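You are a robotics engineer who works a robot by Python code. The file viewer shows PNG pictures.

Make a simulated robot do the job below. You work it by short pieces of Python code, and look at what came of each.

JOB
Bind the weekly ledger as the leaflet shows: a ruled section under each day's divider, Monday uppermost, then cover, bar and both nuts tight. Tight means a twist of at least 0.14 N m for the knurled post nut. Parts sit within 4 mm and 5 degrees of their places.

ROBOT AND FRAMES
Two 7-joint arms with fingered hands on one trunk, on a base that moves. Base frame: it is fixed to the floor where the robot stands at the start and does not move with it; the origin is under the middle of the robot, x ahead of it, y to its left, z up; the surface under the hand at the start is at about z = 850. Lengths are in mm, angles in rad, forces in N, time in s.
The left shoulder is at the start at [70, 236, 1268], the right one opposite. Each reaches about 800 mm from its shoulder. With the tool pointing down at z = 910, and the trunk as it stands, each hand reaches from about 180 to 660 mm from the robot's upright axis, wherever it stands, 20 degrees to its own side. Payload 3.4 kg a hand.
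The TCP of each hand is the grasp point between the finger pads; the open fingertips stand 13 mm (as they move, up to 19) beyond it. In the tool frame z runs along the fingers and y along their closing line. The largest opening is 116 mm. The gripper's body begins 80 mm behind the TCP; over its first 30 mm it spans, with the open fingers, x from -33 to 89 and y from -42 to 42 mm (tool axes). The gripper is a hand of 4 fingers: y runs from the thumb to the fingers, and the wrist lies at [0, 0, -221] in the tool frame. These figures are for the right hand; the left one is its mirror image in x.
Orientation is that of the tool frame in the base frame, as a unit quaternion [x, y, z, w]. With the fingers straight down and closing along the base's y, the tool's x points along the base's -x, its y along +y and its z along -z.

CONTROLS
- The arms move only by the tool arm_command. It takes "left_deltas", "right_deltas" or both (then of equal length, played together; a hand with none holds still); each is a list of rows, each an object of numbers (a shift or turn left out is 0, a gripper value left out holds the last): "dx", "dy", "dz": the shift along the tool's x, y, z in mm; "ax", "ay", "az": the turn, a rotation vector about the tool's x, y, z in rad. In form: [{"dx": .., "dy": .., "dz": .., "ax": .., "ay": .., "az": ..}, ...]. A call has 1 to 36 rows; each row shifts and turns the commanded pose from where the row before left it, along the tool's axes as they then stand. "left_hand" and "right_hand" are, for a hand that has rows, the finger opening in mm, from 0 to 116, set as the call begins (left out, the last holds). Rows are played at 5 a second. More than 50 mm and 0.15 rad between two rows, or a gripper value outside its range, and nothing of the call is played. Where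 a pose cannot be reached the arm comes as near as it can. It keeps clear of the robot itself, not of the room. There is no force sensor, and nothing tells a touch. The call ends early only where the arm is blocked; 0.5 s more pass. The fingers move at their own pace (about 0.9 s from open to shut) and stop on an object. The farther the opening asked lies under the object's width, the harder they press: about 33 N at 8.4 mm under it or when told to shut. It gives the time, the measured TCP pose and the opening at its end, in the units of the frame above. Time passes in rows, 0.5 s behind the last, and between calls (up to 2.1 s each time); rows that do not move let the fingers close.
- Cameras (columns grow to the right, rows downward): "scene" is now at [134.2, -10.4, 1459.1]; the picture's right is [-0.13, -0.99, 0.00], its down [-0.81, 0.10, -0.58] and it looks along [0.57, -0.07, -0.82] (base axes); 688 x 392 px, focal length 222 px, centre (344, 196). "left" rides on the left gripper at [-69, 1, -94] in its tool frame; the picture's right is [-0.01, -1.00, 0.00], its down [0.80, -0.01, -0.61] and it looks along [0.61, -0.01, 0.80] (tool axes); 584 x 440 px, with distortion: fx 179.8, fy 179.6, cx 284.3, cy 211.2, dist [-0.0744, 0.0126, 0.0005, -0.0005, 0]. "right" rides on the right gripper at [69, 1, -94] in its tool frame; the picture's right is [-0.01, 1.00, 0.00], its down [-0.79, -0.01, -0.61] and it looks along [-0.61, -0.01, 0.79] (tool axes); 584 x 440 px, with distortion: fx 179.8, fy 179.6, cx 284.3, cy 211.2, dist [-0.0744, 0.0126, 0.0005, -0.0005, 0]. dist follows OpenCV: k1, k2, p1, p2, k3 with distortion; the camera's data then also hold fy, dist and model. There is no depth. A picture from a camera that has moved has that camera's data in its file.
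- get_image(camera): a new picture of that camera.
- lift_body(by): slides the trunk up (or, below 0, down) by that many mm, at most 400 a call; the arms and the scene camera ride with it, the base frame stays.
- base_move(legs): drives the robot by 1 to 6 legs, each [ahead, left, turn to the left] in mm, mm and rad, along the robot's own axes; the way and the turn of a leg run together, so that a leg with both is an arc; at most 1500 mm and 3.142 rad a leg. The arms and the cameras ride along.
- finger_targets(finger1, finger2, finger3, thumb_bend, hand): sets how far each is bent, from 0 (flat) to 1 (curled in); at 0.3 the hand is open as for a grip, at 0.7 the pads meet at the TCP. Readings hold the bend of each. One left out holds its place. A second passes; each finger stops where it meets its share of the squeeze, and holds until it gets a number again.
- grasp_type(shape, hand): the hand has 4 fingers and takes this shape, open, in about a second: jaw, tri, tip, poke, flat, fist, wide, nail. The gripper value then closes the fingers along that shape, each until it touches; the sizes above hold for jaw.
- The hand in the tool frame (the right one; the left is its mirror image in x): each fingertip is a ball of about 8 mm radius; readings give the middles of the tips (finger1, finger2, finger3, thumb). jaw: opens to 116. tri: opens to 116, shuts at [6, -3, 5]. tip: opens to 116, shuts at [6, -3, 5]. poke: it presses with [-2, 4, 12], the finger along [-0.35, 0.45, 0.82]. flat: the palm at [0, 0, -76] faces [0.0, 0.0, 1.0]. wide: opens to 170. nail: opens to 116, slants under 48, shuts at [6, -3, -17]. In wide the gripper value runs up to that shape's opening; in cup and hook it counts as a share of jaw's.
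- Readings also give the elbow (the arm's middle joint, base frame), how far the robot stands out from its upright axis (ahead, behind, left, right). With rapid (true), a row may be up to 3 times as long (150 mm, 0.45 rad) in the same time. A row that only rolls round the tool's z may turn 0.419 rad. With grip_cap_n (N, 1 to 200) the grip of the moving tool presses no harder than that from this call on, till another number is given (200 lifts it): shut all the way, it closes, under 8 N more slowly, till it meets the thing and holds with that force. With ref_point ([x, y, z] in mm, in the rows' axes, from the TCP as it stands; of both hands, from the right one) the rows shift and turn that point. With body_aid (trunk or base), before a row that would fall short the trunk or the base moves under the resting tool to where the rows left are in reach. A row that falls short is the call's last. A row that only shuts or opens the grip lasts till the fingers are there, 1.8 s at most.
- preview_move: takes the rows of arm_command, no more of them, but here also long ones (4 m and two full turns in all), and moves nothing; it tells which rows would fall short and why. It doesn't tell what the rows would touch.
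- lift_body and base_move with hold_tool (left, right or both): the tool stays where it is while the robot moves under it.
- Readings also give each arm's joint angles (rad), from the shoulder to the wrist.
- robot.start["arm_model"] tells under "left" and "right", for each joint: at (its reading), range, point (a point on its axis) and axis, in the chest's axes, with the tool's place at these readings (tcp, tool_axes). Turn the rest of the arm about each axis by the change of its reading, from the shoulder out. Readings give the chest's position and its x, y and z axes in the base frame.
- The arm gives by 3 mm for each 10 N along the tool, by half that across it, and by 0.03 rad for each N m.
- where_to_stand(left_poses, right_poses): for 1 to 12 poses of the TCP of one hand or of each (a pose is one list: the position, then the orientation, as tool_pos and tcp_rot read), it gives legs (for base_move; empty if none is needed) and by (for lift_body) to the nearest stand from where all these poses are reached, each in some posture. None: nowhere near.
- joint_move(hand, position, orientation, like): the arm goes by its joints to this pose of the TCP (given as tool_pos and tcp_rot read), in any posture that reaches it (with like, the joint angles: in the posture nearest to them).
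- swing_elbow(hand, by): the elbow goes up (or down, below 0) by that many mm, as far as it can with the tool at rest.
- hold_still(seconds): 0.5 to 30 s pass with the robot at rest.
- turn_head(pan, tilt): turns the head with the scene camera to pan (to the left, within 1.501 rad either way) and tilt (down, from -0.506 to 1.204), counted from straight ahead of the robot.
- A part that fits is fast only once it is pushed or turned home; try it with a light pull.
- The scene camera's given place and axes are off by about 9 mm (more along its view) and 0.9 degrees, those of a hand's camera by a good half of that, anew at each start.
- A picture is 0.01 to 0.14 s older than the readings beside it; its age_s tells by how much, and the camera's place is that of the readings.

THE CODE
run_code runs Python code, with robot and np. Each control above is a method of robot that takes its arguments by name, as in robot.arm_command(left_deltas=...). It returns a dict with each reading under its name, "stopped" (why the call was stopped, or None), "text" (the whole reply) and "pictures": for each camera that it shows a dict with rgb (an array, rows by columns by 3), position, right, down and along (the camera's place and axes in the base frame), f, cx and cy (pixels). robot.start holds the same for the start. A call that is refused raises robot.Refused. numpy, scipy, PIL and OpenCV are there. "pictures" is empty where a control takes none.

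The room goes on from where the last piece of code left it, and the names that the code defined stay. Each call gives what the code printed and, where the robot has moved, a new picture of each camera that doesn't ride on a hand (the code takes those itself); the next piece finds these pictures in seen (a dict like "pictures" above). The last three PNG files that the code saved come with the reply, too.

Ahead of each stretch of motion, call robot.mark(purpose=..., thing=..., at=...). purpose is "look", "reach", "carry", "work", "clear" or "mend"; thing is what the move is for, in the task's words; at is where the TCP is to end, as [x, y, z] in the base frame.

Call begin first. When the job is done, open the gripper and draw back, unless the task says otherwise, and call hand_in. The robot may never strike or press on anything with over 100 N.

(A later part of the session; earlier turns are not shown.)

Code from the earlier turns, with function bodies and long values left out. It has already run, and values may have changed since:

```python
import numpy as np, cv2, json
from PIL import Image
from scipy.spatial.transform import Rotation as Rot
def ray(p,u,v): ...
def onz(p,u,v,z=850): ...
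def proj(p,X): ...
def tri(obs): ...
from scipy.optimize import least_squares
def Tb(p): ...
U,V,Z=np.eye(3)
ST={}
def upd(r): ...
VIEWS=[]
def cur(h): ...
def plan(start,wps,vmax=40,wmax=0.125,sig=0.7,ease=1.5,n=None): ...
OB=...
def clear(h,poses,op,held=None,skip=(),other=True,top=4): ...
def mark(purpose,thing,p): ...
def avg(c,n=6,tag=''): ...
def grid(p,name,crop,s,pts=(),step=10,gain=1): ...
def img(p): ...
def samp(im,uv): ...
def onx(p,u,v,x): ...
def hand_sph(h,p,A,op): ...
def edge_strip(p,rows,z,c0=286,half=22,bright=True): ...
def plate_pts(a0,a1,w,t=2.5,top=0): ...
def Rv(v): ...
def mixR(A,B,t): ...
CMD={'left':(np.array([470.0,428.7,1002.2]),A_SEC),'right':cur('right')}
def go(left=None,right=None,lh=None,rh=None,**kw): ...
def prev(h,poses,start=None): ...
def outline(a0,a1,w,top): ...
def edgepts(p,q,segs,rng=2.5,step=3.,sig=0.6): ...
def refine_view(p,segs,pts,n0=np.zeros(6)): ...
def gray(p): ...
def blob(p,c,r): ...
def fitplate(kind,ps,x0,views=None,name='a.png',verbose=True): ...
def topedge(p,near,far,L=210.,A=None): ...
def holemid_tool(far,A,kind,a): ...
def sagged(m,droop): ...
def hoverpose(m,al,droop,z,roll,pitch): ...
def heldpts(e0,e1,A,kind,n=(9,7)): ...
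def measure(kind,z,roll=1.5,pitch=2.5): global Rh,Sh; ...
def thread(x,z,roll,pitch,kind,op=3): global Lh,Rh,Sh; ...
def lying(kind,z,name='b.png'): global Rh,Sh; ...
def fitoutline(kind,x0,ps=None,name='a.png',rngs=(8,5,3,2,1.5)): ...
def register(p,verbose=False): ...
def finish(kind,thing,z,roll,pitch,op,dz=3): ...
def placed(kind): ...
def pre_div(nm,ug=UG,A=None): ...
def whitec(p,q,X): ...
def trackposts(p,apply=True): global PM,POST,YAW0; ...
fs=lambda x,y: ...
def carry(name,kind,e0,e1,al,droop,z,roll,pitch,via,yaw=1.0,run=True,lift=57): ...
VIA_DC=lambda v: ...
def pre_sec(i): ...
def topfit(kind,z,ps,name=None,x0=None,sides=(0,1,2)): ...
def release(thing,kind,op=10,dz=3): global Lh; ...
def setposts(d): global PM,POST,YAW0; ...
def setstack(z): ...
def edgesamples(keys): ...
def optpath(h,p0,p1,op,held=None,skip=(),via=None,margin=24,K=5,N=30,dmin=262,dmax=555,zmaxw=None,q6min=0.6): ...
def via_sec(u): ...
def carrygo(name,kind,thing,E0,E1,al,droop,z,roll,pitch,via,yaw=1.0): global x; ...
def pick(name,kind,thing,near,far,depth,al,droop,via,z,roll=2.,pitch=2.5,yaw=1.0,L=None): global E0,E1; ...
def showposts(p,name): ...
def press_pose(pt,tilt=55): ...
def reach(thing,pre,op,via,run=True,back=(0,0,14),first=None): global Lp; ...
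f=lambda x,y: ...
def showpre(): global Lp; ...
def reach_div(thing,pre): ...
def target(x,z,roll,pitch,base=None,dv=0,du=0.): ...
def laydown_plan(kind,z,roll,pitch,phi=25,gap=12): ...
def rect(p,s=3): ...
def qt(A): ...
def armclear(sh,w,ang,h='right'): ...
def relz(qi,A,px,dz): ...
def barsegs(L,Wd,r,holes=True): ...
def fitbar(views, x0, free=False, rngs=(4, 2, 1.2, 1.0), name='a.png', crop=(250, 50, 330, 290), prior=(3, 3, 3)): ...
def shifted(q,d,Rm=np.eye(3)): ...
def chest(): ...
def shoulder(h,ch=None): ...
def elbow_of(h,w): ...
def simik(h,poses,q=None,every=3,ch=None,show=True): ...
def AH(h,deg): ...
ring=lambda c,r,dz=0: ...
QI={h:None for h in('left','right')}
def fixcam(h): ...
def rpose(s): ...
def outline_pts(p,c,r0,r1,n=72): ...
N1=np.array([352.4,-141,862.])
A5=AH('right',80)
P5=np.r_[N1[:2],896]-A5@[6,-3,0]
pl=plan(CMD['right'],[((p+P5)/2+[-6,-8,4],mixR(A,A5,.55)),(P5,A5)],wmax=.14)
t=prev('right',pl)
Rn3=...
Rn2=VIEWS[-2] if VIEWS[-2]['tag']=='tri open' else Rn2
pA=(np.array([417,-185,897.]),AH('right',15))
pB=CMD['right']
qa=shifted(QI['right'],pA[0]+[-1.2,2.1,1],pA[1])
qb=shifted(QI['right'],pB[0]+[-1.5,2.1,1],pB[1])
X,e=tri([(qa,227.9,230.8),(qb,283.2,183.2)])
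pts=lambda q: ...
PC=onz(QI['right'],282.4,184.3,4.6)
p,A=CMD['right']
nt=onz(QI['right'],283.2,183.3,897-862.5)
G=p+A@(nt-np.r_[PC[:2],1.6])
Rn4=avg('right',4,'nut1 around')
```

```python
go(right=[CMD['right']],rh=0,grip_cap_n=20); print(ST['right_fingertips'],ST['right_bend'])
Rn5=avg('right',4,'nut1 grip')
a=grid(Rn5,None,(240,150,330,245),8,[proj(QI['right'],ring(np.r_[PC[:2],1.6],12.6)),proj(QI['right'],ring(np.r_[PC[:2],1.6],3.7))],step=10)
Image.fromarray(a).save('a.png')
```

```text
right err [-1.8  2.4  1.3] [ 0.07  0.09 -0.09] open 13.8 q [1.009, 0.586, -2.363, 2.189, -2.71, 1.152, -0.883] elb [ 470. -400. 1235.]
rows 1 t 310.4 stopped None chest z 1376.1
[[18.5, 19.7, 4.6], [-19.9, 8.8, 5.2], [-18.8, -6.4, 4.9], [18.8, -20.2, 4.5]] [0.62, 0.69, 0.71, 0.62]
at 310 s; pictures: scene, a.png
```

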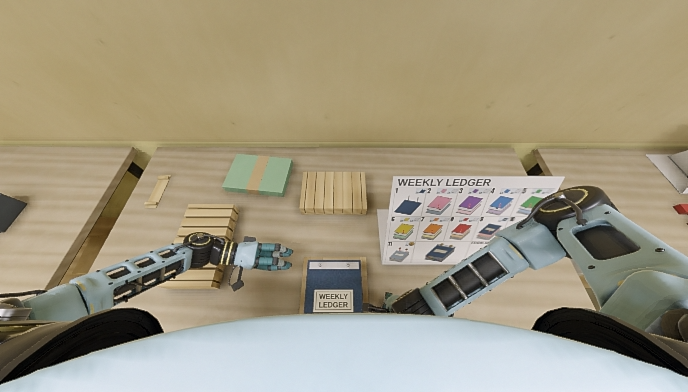

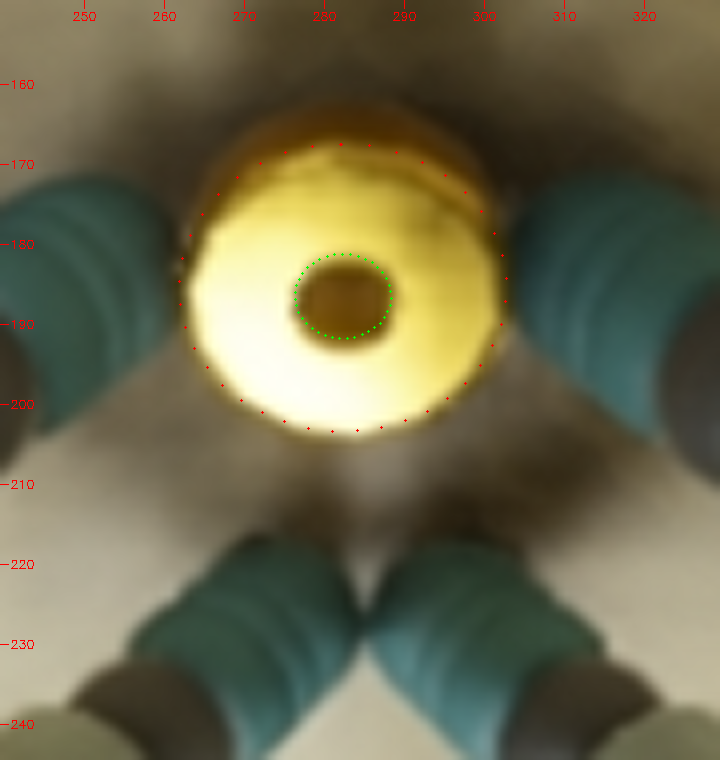

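```python
del OB['nut1']
NT=np.r_[onz(QI['right'],282.4,187.6,1.4)]; print(NT.round(2))
HNUT=np.vstack([ring(NT,13)[::4],ring(NT,13,12)[::4]])
def nutpose(c,deg,nt=None):
    A=AH('right',deg); return (np.array(c,float)-A@(NT if nt is None else nt),A)
PR=np.array([477.5,-39.7,917.5]); PL=np.array([477.8,40.3,917.5])
hd=110; e=np.array([np.cos(np.radians(hd)),np.sin(np.radians(hd)),0])
p,A=CMD['right']; n0=p+A@NT; hovN=nutpose(PR-23*e+[0,0,17],hd)
pl=plan(CMD['right'],[(p+[0,0,18],A,9),nutpose([385,-132,915],84),nutpose([432,-100,940],95),hovN+(20,)],vmax=30)
print(len(pl),clear('right',pl[2:],24,HNUT,top=5)); t=prev('right',pl); print(t); simik('right',pl,every=4)
if t.startswith('every'):
    mark('carry','first nut',nutpose(PR+[0,0,10],hd)[0]); go(right=pl); print(ST['right_fingertips'])
    Rn6=avg('right',6,'nut1 hover'); Lo6=avg('left',8,'nut1 hover')
    Image.fromarray(np.hstack([grid(Rn6,None,(240,110,330,220),8,step=10),grid(Lo6,None,(185,90,265,170),11,step=10)])).save('a.png')
```

```text
[18.54 -1.03  1.4 ]
11 [(('held', 'postR'), (6.8, 8)), (('held', 'bar'), (16.0, 8)), (('hand', 'bar'), (16.9, 8)), (('held', 'stack'), (19.5, 8)), (('hand', 'postR'), (19.7, 7))]
every row is in reach
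0 [ 352. -163.  866.] [ 0.  0. -1.] [ 1.02  0.6  -2.36  2.19 -2.7   1.15 -0.89] 0.0 0.0 [ 469. -402. 1236.] [ 352. -163. 1087.] 315
4 [ 397. -142.  922.] [ 0.  0. -1.] [ 1.22  0.58 -2.28  2.3  -2.45  1.19 -1.08] 0.0 0.0 [ 496. -397. 1277.] [ 397. -142. 1143.] 289
8 [473. -92. 938.] [ 0.  0. -1.] [ 1.35  0.42 -2.16  2.09 -2.13  1.12 -1.53] 0.0 0.0 [ 527. -354. 1306.] [ 473.  -92. 1159.] 339
10 [493. -78. 936.] [-0. -0. -1.] [ 1.37  0.36 -2.14  2.01 -2.06  1.1  -1.67] 0.0 0.0 [ 533. -340. 1308.] [ 493.  -78. 1157.] 359
right err [-3.2  2.4  0.5] [-0.21  0.09 -0.28] open 14.1 q [1.367, 0.354, -2.145, 2.016, -2.066, 1.103, -1.649] elb [ 535. -339. 1306.]
rows 11 t 313.1 stopped None chest z 1377.5
[[18.0, 18.0, 4.2], [-18.6, 5.8, 4.4], [-19.0, -4.3, 4.6], [18.4, -16.9, 2.6]]
at 313 s; pictures: scene, a.png
```

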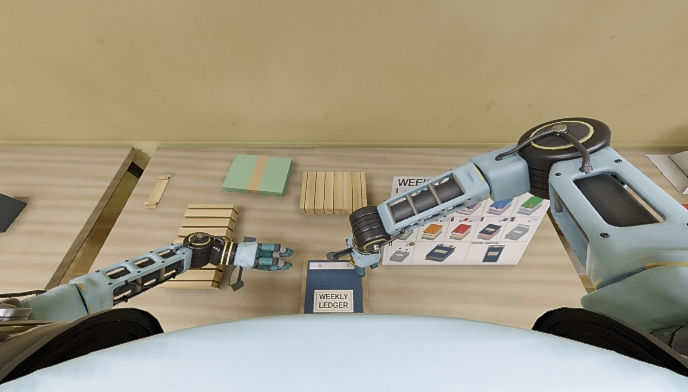

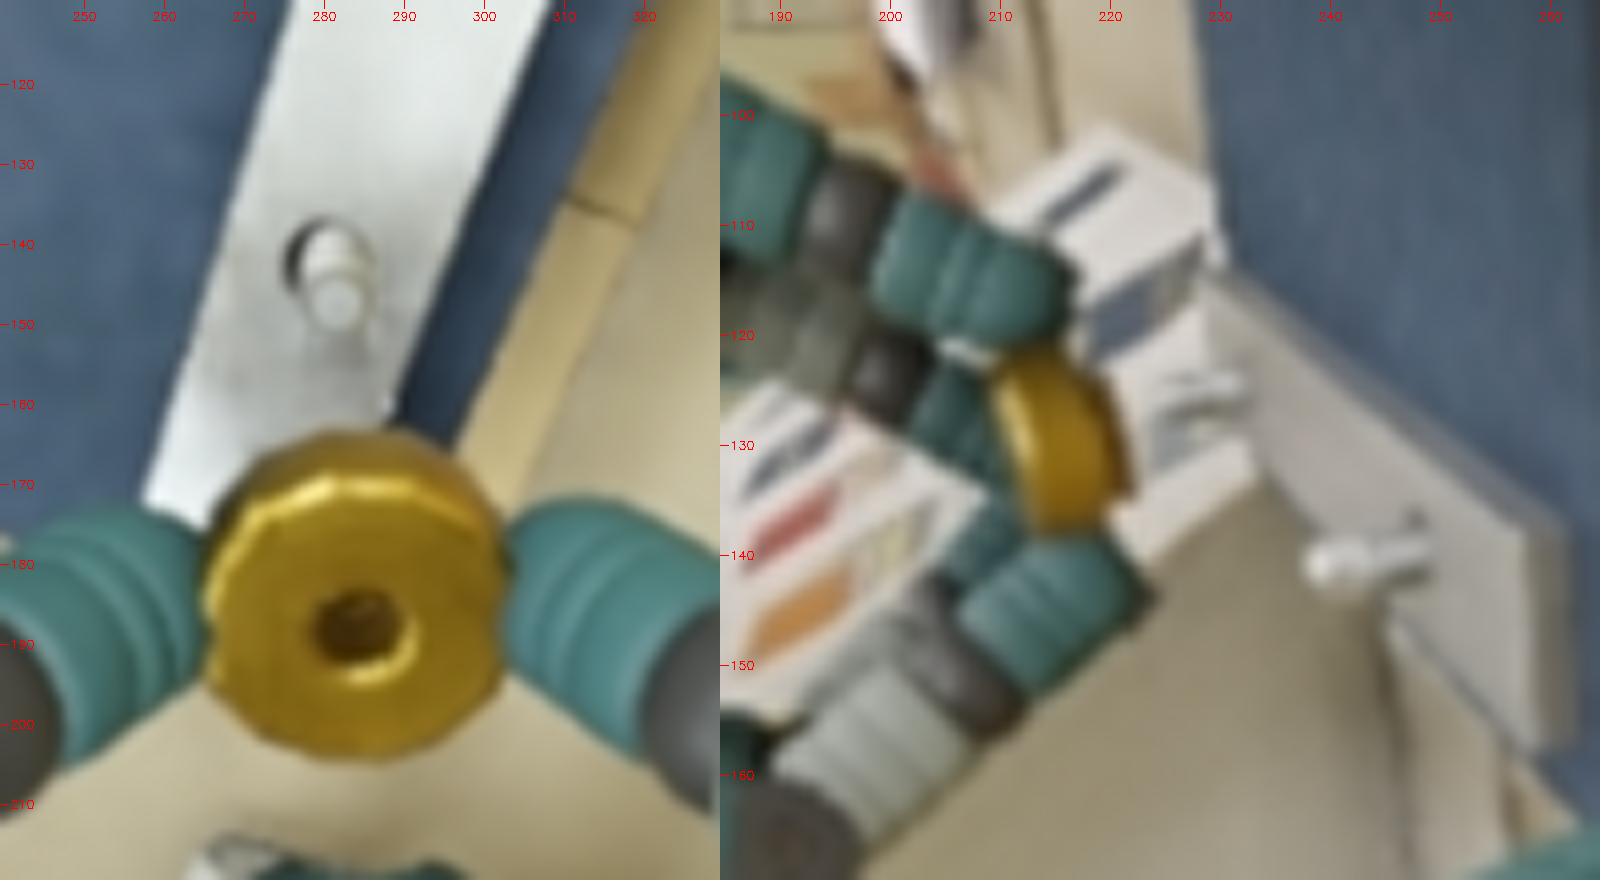

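```python
def camof(h,P=None):
    p,A=P or cur(h); return shifted(QI[h],p,A)
p,A=CMD['right']; pr_=cur('right')[0]; qR=camof('right',(pr_,A)); qL=camof('left',(cur('left')[0],CMD['left'][1]))
grid(Rn6,'b.png',(200,0,420,230),4,step=20)
print('post tip',onz(qR,281.6,147.3,917.5).round(2),'hole',onz(qR,280.3,142.6,906.3).round(2))
print('left post by left cam',onz(qL,238.3,141,917.5).round(1), 'ray hits v=40.3 at',[ (lambda o,d:(o+d*(v-o[1])/d[1]).round(1))(*ray(qL,*px)) for px,v in(((238.3,141),40.3),((248.5,140),40.3),((225,124.6),-39.7),((232,124),-39.7))])
def fitnut(p,q,x0,R=12.75,name='a.png'):
    # silhouette of a cylinder: far half of the top rim, near half of the lower rim; x: top centre, tilt about x and y (deg)
    im=img(p); c=proj(q,np.array(x0[:3])[None])[0]; return c
c=onz(qR,284.4,188.4,pr_[2]-1.4); print('nut top',c.round(2))
ptsR=[proj(qR,ring(c,12.8,-1)),proj(qR,ring(c,12.8,-9)),proj(qR,ring(c,3.7))]
ptsL=[proj(qL,ring(c,12.8,0)),proj(qL,ring(c,12.8,-9)),proj(qL,np.vstack([ring(c,9,-12),[PR,PL]]))]
Image.fromarray(np.hstack([grid(Rn6,None,(256,156,312,212),15,ptsR,step=10),grid(Lo6,None,(197,108,253,164),15,ptsL,step=10)])).save('a.png')
```

```text
post tip [475.24 -40.75 917.5 ] hole [474.44 -41.3  906.3 ]
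left post by left cam [477.   36.4 917.5] ray hits v=40.3 at [array([475.9,  40.3, 918.2]), array([476.2,  40.3, 908.1]), array([475.4, -39.7, 917.7]), array([475.6, -39.7, 908.6])]
nut top [483.56 -59.03 935.  ]
at 313 s; pictures: b.png, a.png
```

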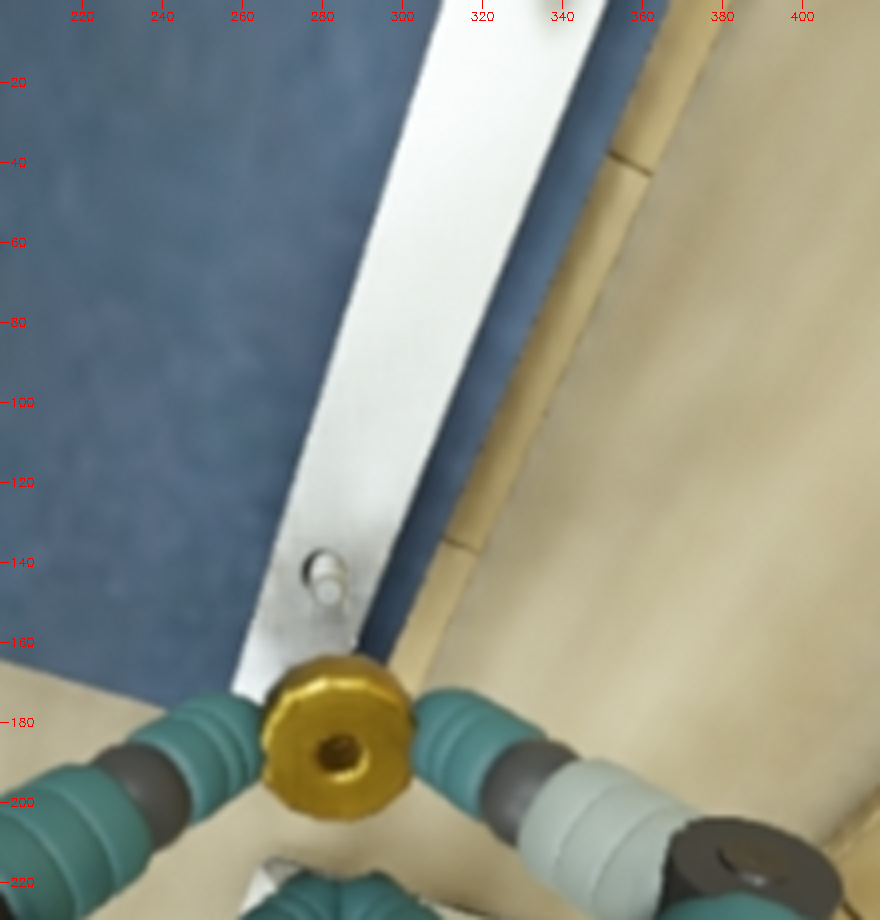

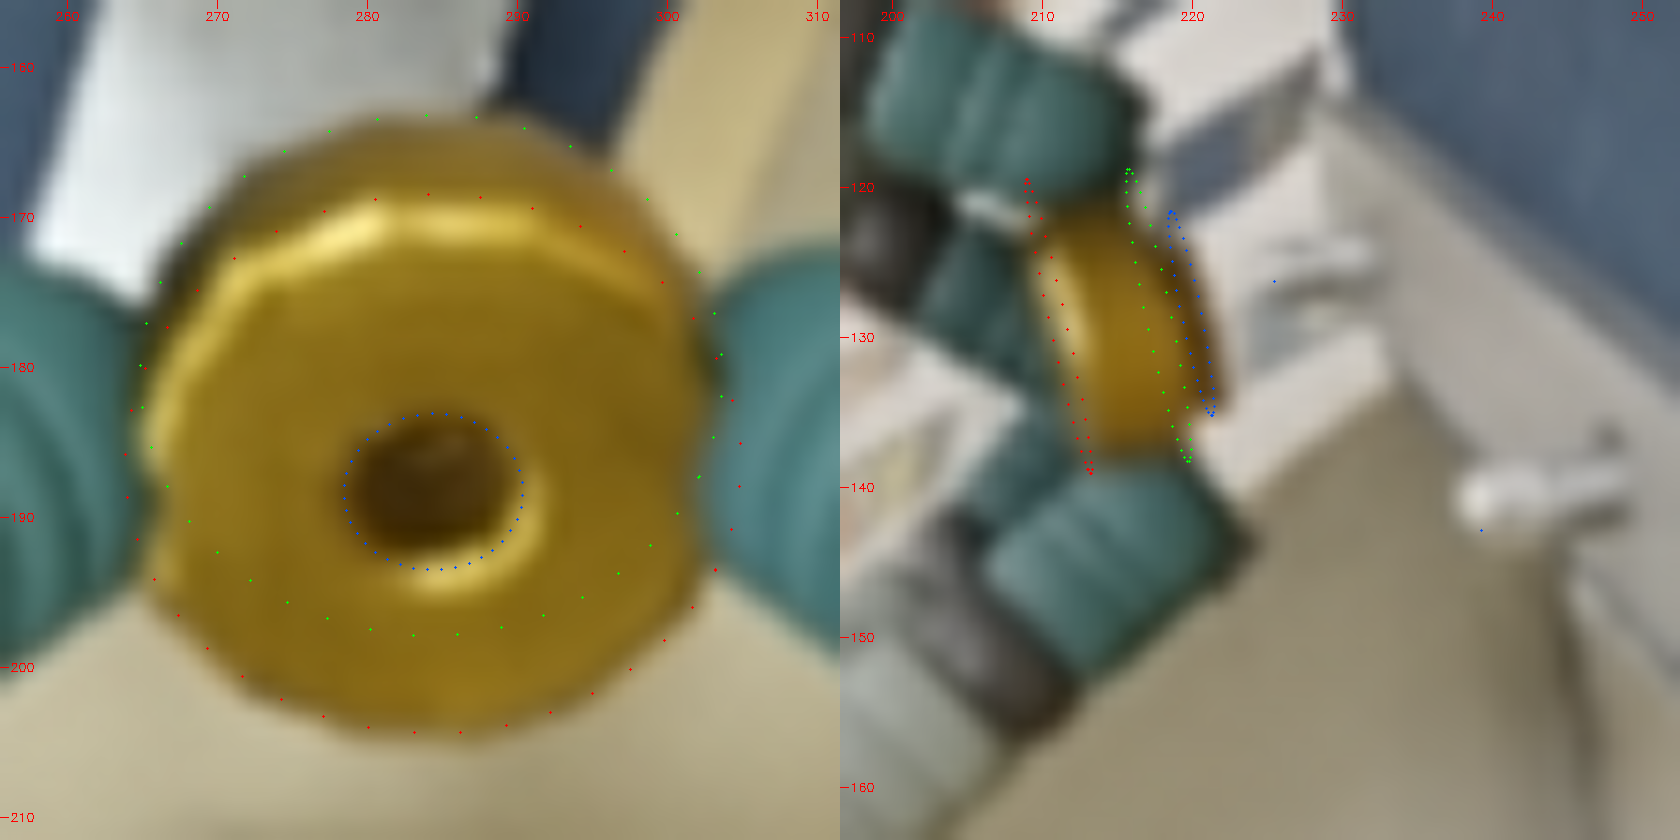

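```python
PR=np.array([475.2,-40.6,918.]); NT=onz(QI['right'],284.4,188.4,0.6); print(NT)
nn=pr_+A@NT; d=(PR-nn)*[1,1,0]; print(nn.round(2),d.round(2))
P6=p+d+[0,0,-2]
go(right=plan(CMD['right'],[(p+d*.6,A,8),(P6,A,5)],ease=1,sig=.3))
def side(n=8,post=None,crop=(203,104,253,149),name='a.png',zt=None):
    global Ls,Rs
    post=PR if post is None else post
    Ls=avg('left',n,'side'); Rs=avg('right',3,'side'); pr_,Ar=cur('right')[0],CMD['right'][1]; qR=camof('right',(pr_,Ar)); c=pr_+Ar@NT
    c2=np.r_[post[:2],c[2] if zt is None else zt]
    ptsL=[proj(qL,ring(c2,12.8,0)),proj(qL,ring(c2,12.8,-10)),proj(qL,ring(c2,9,-13))]
    bar=np.array([[a,b,906.5] for a in(-9,9) for b in np.linspace(-70,70,40)]+[[a,b,906.5] for a in np.linspace(-9,9,7) for b in(-70,70)])+[BARC[0],BARC[1],0]
    ptsR=[proj(QI['right'],ring(NT,12.8,1)),proj(QI['right'],ring(NT,3.7)),proj(qR,bar)]
    print('nut top by readings',c.round(1))
    a=grid(Rs,None,(234,130,334,230),8,ptsR,step=10); b=grid(Ls,None,crop,17,ptsL,step=10); H=min(len(a),len(b))
    Image.fromarray(np.hstack([a[:H],b[:H]])).save(name)
BARC=np.array([474.5,-1.3]); qL=shifted(qL,np.array([-0.3,0,0.]))
side()
```

```text
[18.43  0.2   0.6 ]
[483.4 -58.6 935.8] [-8.2 18.  -0. ]
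right err [-1.4  2.4  1. ] [-0.21  0.09 -0.28] open 14.0 q [1.34, 0.293, -2.131, 1.988, -2.07, 1.122, -1.613] elb [ 536. -324. 1297.]
rows 5 t 314.5 stopped None chest z 1377.5
nut top by readings [477.  -40.6 934.3]
at 314 s; pictures: scene, a.png
```

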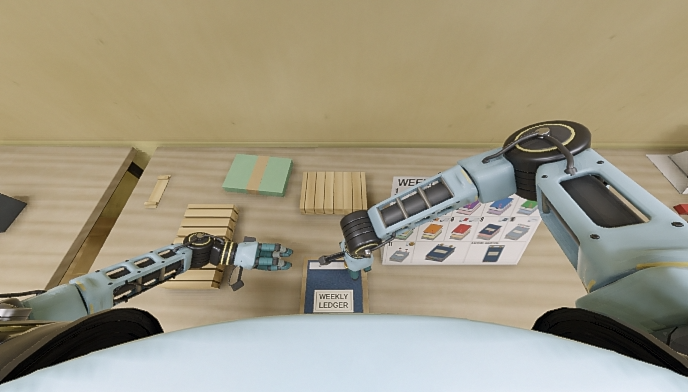

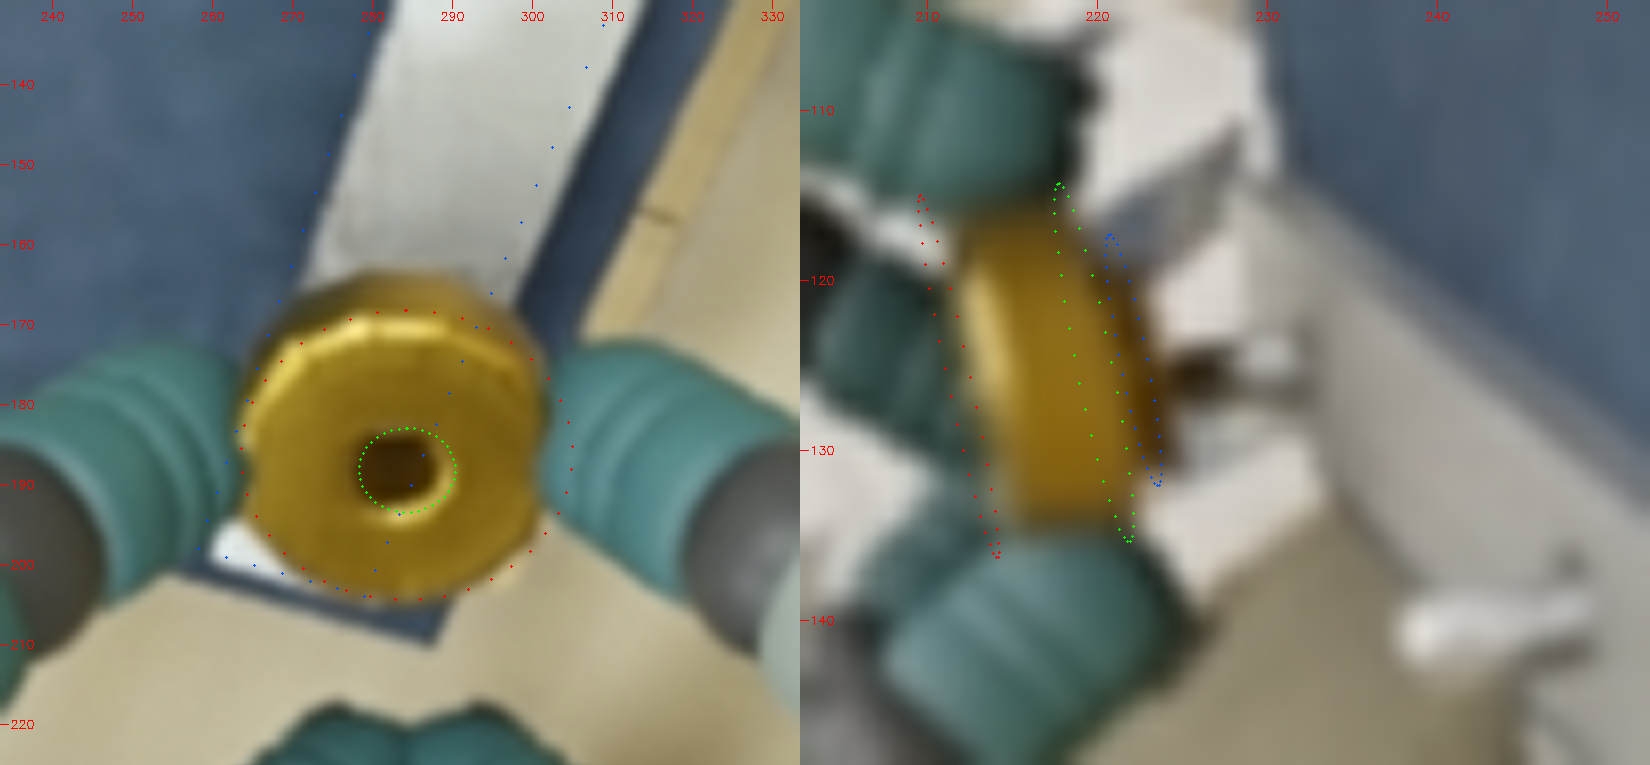

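```python
def edgefit(p,q,a,b,rng=4):
    E=[e for e in edgepts(p,q,[(np.array(a,float),np.array(b,float))],rng=rng,step=1.5) if e[4]>10]; return np.array([onz(q,*e[2],a[2]) for e in E])
def handfit(p,P0,segs):
    P0=np.array(P0,float); d=np.zeros(3)
    for rng in(5,2,1.2):
        q=camof('right',(P0+d,A)); E=[e for e in edgepts(p,q,segs,rng=rng,step=2) if e[4]>8]
        X=np.array([segs[e[0]][0]+e[1]*(segs[e[0]][1]-segs[e[0]][0]) for e in E]); uv=np.array([e[2] for e in E]); nr=np.array([e[3] for e in E])
        d=least_squares(lambda d:((proj(camof('right',(P0+d,A)),X)-uv)*nr).sum(1)/.3,d,loss='cauchy').x
    return P0+d
q0=camof('right',(pr_,A))
def lineof(a,b):
    X=edgefit(Rn6,q0,a,b); c=X.mean(0); u_=np.linalg.svd(X-c)[2][0]; t=(X-c)@u_; print(len(X),c.round(2),u_.round(3)); return c,u_
eR=lineof((425,-78.5,903),(440,-78.5,903)); eBL=lineof((465.5,-45,906.5),(465.5,15,906.5)); eBR=lineof((483.5,-35,906.5),(483.5,15,906.5))
grid(Rs,'a.png',(150,0,420,240),4,step=20)
q1=camof('right',(pr_+(P6-p),A))
print('now with commanded shift:'); 
for a,b in(((468,-78.5,903),(488,-78.5,903)),((465.5,-35,906.5),(465.5,15,906.5)),((483.5,-30,906.5),(483.5,15,906.5))):
    X=edgefit(Rs,q1,a,b,3); print(len(X),X.mean(0).round(2))
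for nm,p0,p1,z in(('joint1',(313.8,135.3),(315.2,156.2),860),):
    print(nm,onz(q0,*p0,z).round(1),onz(q1,*p1,z).round(1))
print('nut',onz(q1,283.3,188.4,(pr_+P6-p)[2]-.6).round(2))
```

```text
13 [432.59 -77.84 903.  ] [ 1.   -0.01  0.  ]
74 [465.27 -15.02 906.5 ] [-0.  1.  0.]
61 [483.98  -9.99 906.5 ] [-0.  1.  0.]
now with commanded shift:
15 [477.91 -77.44 903.  ]
55 [465.03 -10.01 906.5 ]
49 [483.93  -7.51 906.5 ]
joint1 [505.2 -37.1 860. ] [506.2 -36.3 860. ]
nut [474.56 -40.83 933.8 ]
at 314 s; pictures: a.png
```

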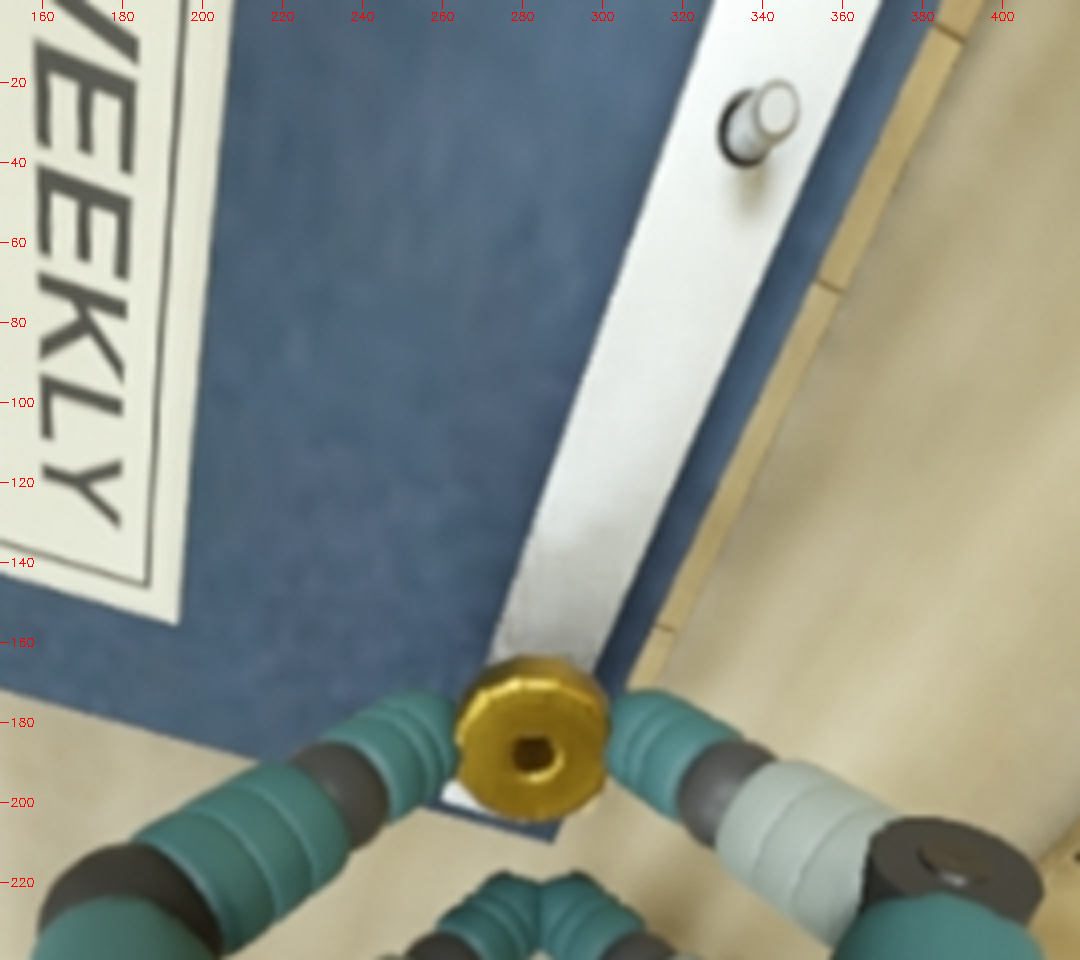

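```python
P7=P6+[.5,.4,-6]
go(right=plan(CMD['right'],[(P6+[.5,.4,-1],A,2),(P7,A,2.5)],ease=.5,sig=.2)); print(ST['right_fingertips'])
side(zt=927)
```

```text
right err [-2.   2.2 -0.3] [-0.15 -0.06 -0.28] open 14.0 q [1.328, 0.286, -2.136, 1.969, -2.079, 1.114, -1.614] elb [ 537. -322. 1295.]
rows 4 t 315.7 stopped None chest z 1377.5
[[19.2, 17.0, 4.1], [-18.6, 5.8, 4.4], [-19.0, -4.3, 4.6], [19.5, -17.2, 4.3]]
nut top by readings [476.9 -40.4 927. ]
at 316 s; pictures: scene, a.png
```

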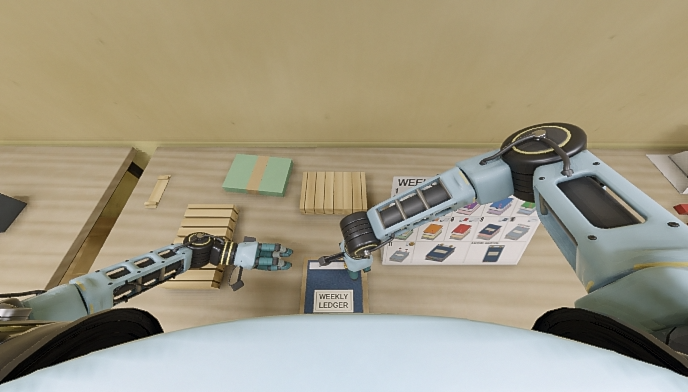

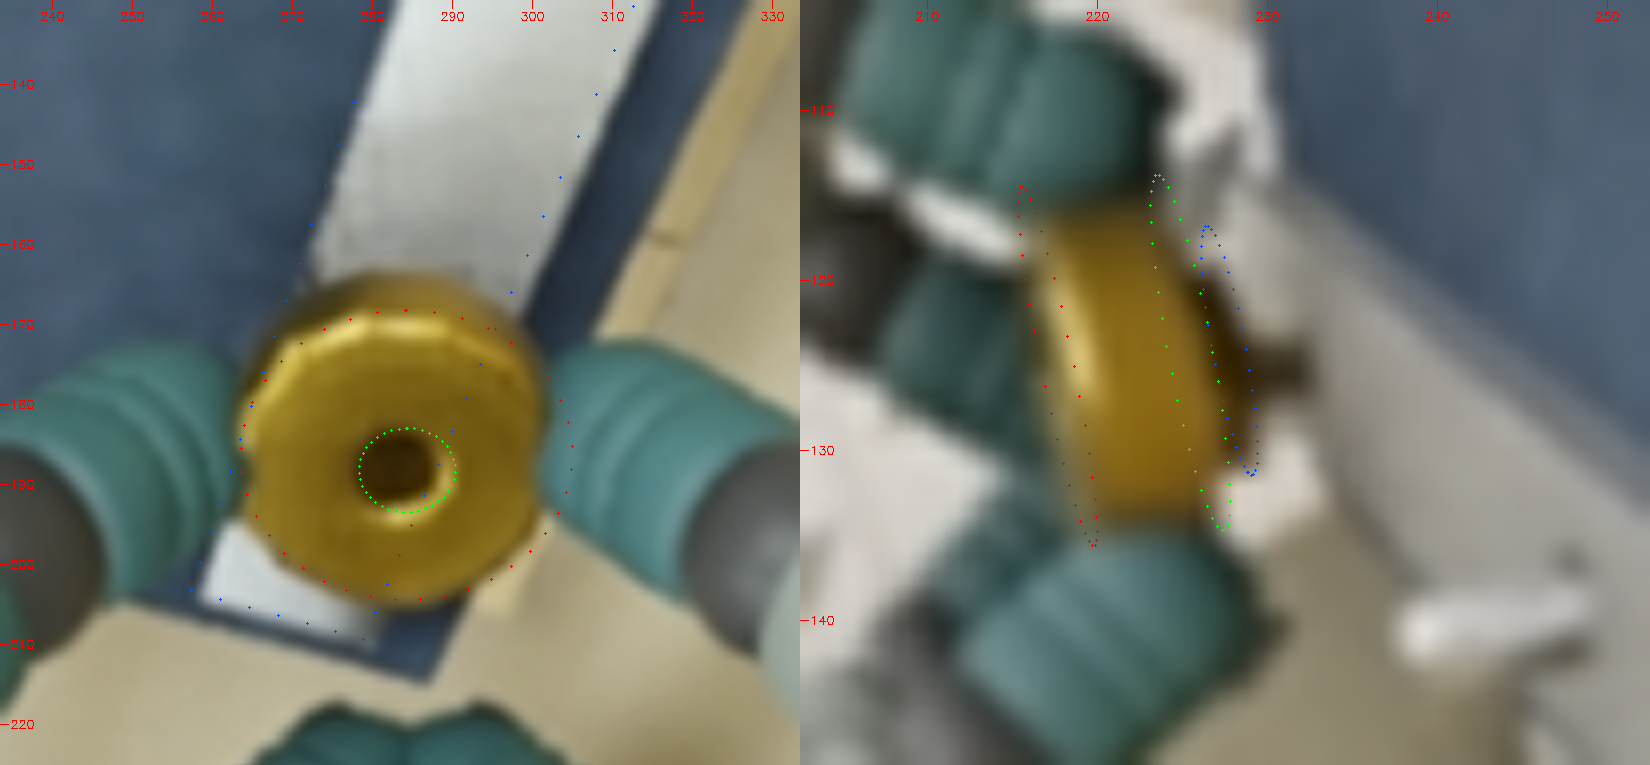

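```python
def nutz(p,post,q=None,offs=(-5,-3,-1,1,3,5),zr=(912,940)):
    q=q or qL; im=img(p); o=q['position']; n=np.r_[(post-o)[:2],0]; n/=np.linalg.norm(n); s=np.cross(Z,n); zs=np.arange(zr[0],zr[1],.1); out=[]
    for w in offs:
        X=np.r_[post[:2],0]+w*s+n*np.sqrt(11.8**2-w*w)+zs[:,None]*Z; pr_=samp(im,proj(q,X)); y=(pr_[:,0]-pr_[:,2])
        k=y.argmax(); hi=np.percentile(y[max(0,k-40):k+40],60); lo=y[min(len(y)-1,k+100):].mean() if k+100<len(y) else y[-1]
        j=k+np.argmax(y[k:]<(hi+lo)/2); out.append(zs[j])
    return round(float(np.median(out)),2),round(float(np.std(out)),2)
print('before',nutz(Ls,PR))
P8=P7+[0,0,-3.5]
go(right=plan(CMD['right'],[(P8,A,2)],ease=.5)); print(ST['right_fingertips'])
side(zt=923.5); print(nutz(Ls,PR))
```

```text
before (926.5, 0.13)
right err [-0.8  1.9  1. ] [ 0.05  0.1  -0.28] open 14.0 q [1.323, 0.286, -2.138, 1.962, -2.082, 1.107, -1.618] elb [ 535. -320. 1295.]
rows 3 t 316.6 stopped None chest z 1377.6
[[19.2, 17.0, 4.1], [-18.6, 5.8, 4.4], [-19.0, -4.3, 4.6], [19.2, -17.9, 4.5]]
nut top by readings [478.1 -40.7 924.8]
(925.5, 0.09)
at 317 s; pictures: scene, a.png
```

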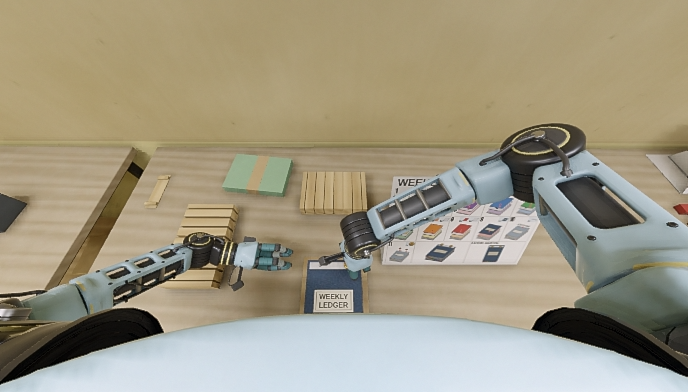

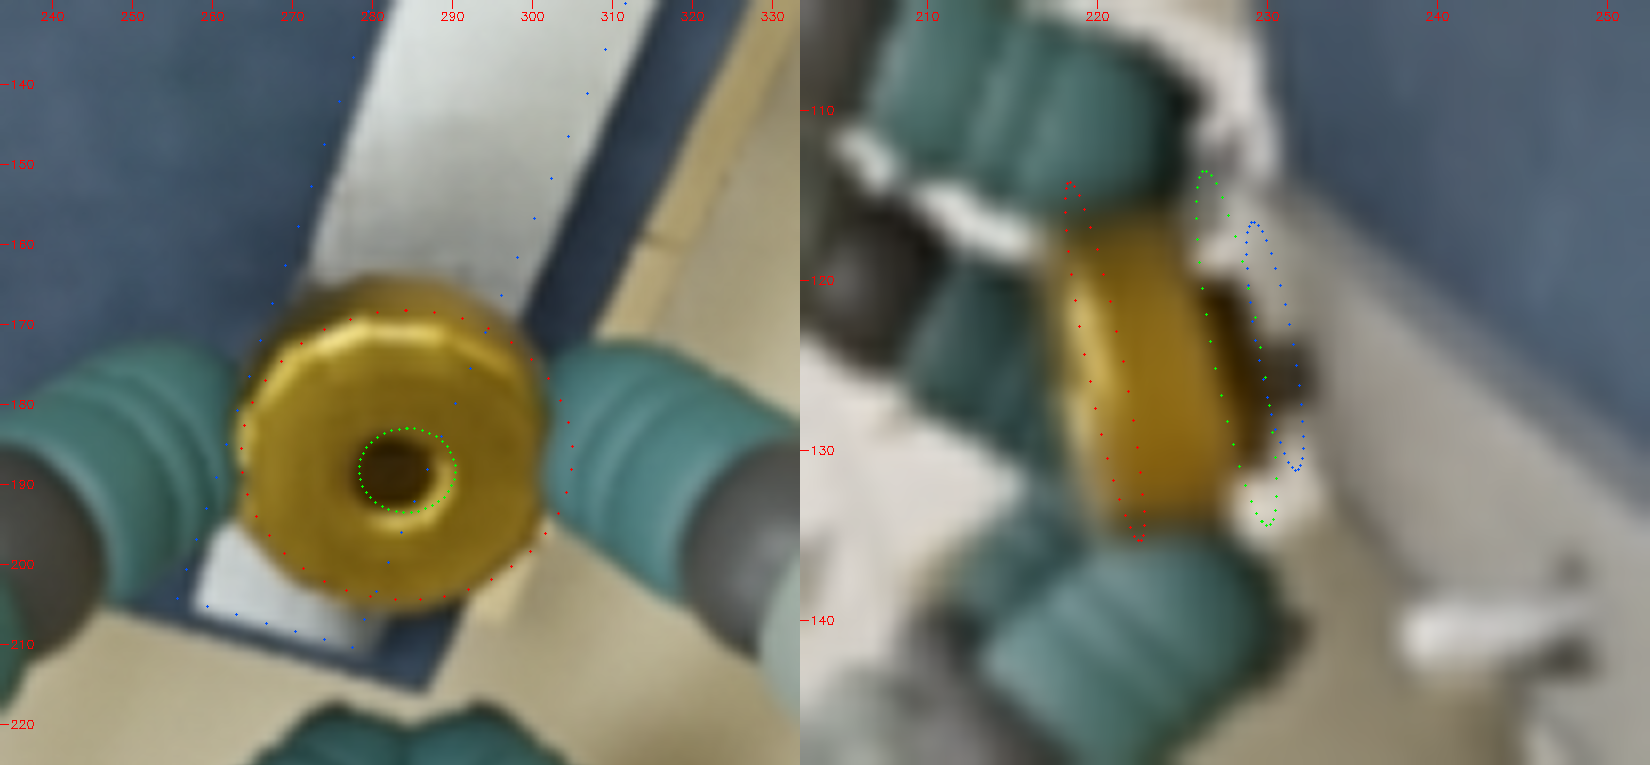

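```python
NT=onz(QI['right'],283.1,188.7,0.3); print(NT.round(2))
def head(h='right'): A=CMD[h][1]; return np.degrees(np.arctan2(A[1,0],A[0,0]))
def arc(deg,feed=0.,step=.147,nt=None,start=None,ease=1.):
    p,A=start or CMD['right']; nt=NT if nt is None else nt; c=p+A@nt
    tot=abs(np.radians(deg)); n=int(np.ceil(tot/step+ease)); t=np.linspace(0,n,n*20+1); v=np.minimum(1,np.minimum(t,n-t)/max(ease,1e-3)); s=np.r_[0,np.cumsum((v[1:]+v[:-1])/2)]; s=(s/s[-1])[20::20]
    return [(c-[0,0,feed*k]-Rv([0,0,deg*k])@A@nt,Rv([0,0,deg*k])@A) for k in s]
full=arc(-240,0); print(len(full),prev('right',full),clear('right',full,24,top=5)); simik('right',full,every=9)
pl=arc(-55,0); mark('work','first nut',full[-1][0]); go(right=pl); print(ST['right_fingertips'])
side(zt=925); print(nutz(Ls,PR))
```

```text
[18.39 -0.6   0.3 ]
30 every row is in reach [(('hand', 'bar'), (5.4, 29)), (('hand', 'postR'), (7.3, 8)), (('hand', 'stack'), (8.9, 29)), (('hand', 'postL'), (27.0, 28)), (('hand', 'leaflet'), (57.0, 4))]
0 [484. -60. 924.] [ 0.  0. -1.] [ 1.31  0.3  -2.13  1.95 -2.09  1.11 -1.57] 0.0 0.0 [ 533. -322. 1294.] [ 484.  -60. 1146.] 371
9 [463. -53. 924.] [ 0.  0. -1.] [ 1.06  0.37 -1.93  1.98 -2.25  1.31 -0.33] 0.0 0.0 [ 503. -340. 1241.] [ 463.  -53. 1146.] 364
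18 [464. -31. 924.] [ 0.  0. -1.] [ 0.79  0.35 -1.68  1.92 -2.39  1.5   0.82] 0.0 0.0 [ 465. -333. 1189.] [ 464.  -31. 1146.] 379
27 [486. -26. 924.] [ 0.  0. -1.] [ 0.54  0.32 -1.39  1.86 -2.55  1.64  1.88] 0.0 0.0 [ 419. -324. 1150.] [ 486.  -26. 1146.] 393
29 [489. -28. 924.] [ 0.  0. -1.] [ 0.49  0.31 -1.34  1.85 -2.59  1.66  2.06] 0.0 0.0 [ 411. -323. 1145.] [ 489.  -28. 1146.] 393
right err [0.1 3.  1.7] [ 0.07 -0.09 -0.26] open 14.0 q [1.145, 0.358, -2.0, 2.0, -2.208, 1.262, -0.695] elb [ 515. -339. 1257.]
rows 8 t 318.7 stopped None chest z 1377.5
[[19.2, 17.0, 4.1], [-18.6, 5.8, 4.4], [-19.0, -4.3, 4.6], [17.9, -16.9, 4.2]]
nut top by readings [478.2 -39.9 925.8]
(925.55, 0.55)
at 319 s; pictures: scene, a.png
```

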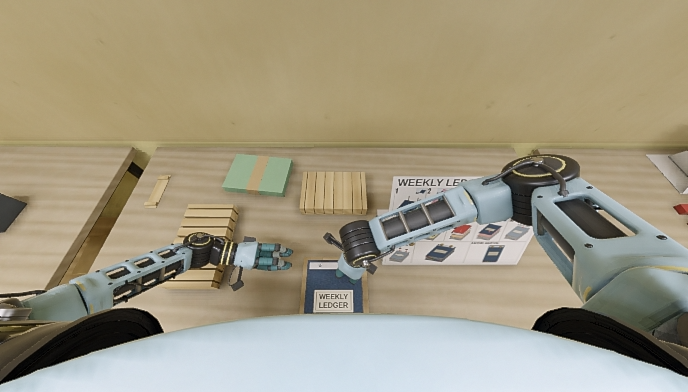

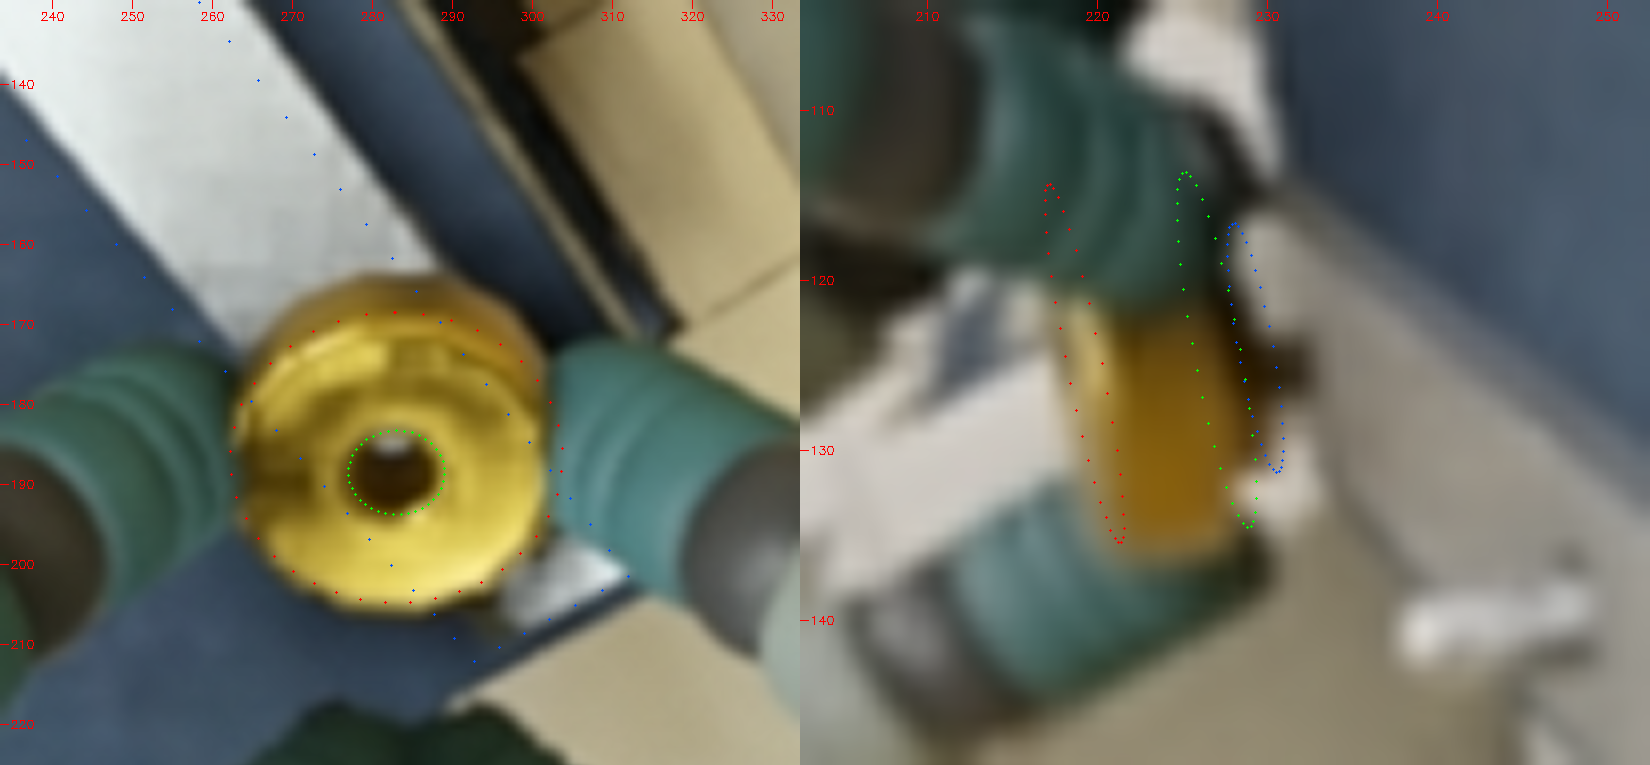

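```python
pl=arc(-215,0.6); t=prev('right',pl); print(len(pl),t)
if t.startswith('every'):
    go(right=pl); print(ST['right_fingertips'],ST["right joints allow a turn about the tool's z of"])
    side(zt=924); print(nutz(Ls,PR),head())
```

```text
27 every row is in reach
right err [0.3 2.  0.9] [-0.3   0.13  0.12] open 13.9 q [0.473, 0.323, -1.307, 1.862, -2.599, 1.67, 2.552] elb [ 406. -325. 1144.]
rows 27 t 324.5 stopped None chest z 1377.6
[[19.2, 17.0, 4.1], [-18.6, 5.8, 4.4], [-19.0, -4.3, 4.6], [17.5, -17.8, 4.3]] [0.698, -6.283]
nut top by readings [478.4 -40.9 924.4]
(937.65, 8.82) -160.0
at 325 s; pictures: scene, a.png
```

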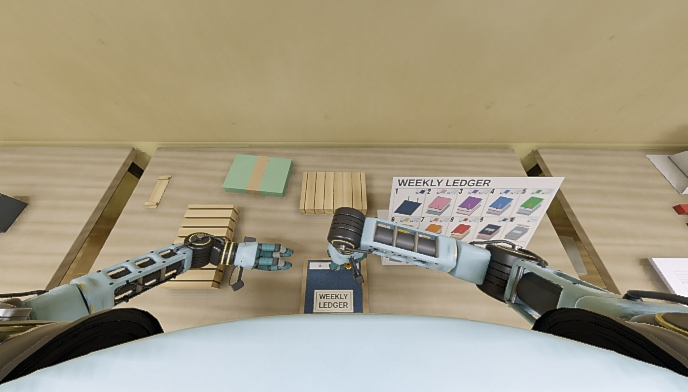

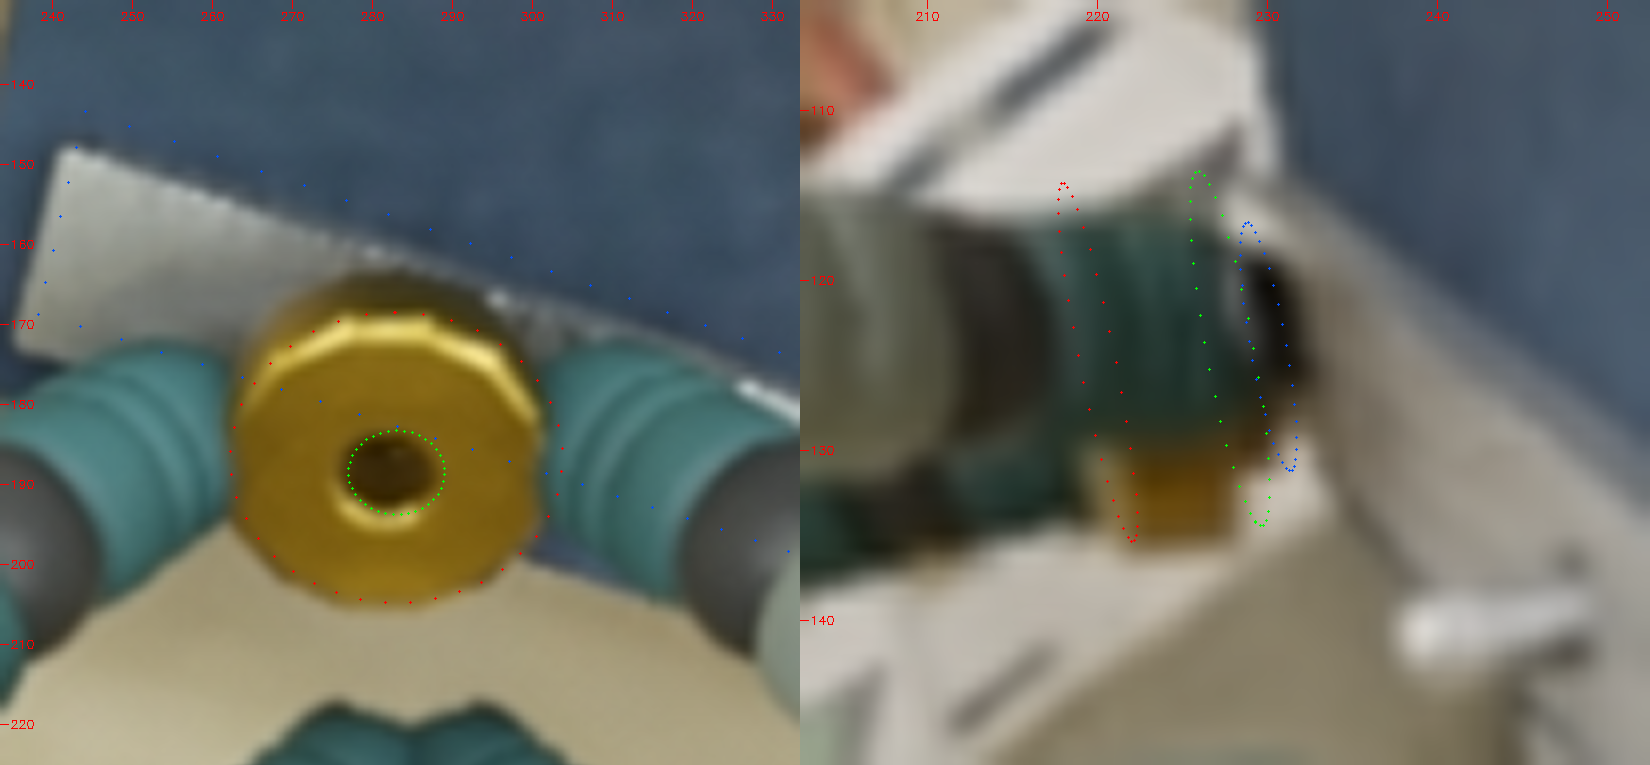

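```python
def spinrows(deg,step,ease=1.):
    tot=abs(np.radians(deg)); n=int(np.ceil(tot/step+ease)); t=np.linspace(0,n,n*20+1); v=np.minimum(1,np.minimum(t,n-t)/max(ease,1e-3)); s=np.r_[0,np.cumsum((v[1:]+v[:-1])/2)]; s=(s/s[-1])[::20]
    return [dict(az=float(round(-np.radians(deg)*k,5))) for k in np.diff(s)]
def spin(deg,step=.41,op=None,pre=(),nt=None,dry=False,**kw):
    nt=NT if nt is None else nt; rows=list(pre)+spinrows(deg,step); p,A=CMD['right']; c=p+A@np.r_[nt[:2],0]
    for r in pre: c=c+A@np.array([r.get(k,0.) for k in('dx','dy','dz')])
    A2=Rv([0,0,deg])@A; p2=c-A2@np.r_[nt[:2],0]; a=dict(right_deltas=rows,ref_point=[float(nt[0]),float(nt[1]),0.])
    if dry: return prev('right',arc(deg,0,nt=nt))
    if op is not None: a['right_hand']=op
    r=robot.arm_command(**a,**kw); upd(r); p_,A_=cur('right'); e=p_-p2; er=np.degrees(Rot.from_matrix(A_@A2.T).as_rotvec())
    CMD['right']=(p2,A2) if (np.linalg.norm(e)<6 and np.linalg.norm(er)<2.5 and not r['stopped']) else (p_,A_)
    print('spin',deg,'rows',len(rows),'err',e.round(1),er.round(2),'head',round(head(),1),'q',ST['right_joint angles'],'elb',Tb(ST['right_elbow']).round(),'t',r['time_s'],r['stopped'],ST['right_fingertips'],ST["right joints allow a turn about the tool's z of"])
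    return r
print(spin(290,dry=True))
spin(290,op=37,pre=[dict(dz=-1.5)])
side(zt=924.5); print(nutz(Ls,PR))
```

```text
every row is in reach
Traceback (most recent call last):
  File "code145", line 15, in <module>
    spin(290,op=37,pre=[dict(dz=-1.5)])
    ~~~~^^^^^^^^^^^^^^^^^^^^^^^^^^^^^^^
  File "code145", line 10, in spin
    r=robot.arm_command(**a,**kw); upd(r); p_,A_=cur('right'); e=p_-p2; er=np.degrees(Rot.from_matrix(A_@A2.T).as_rotvec())
Refused: row 2 steps farther than a row can; nothing moved
at 325 s; pictures: scene
```

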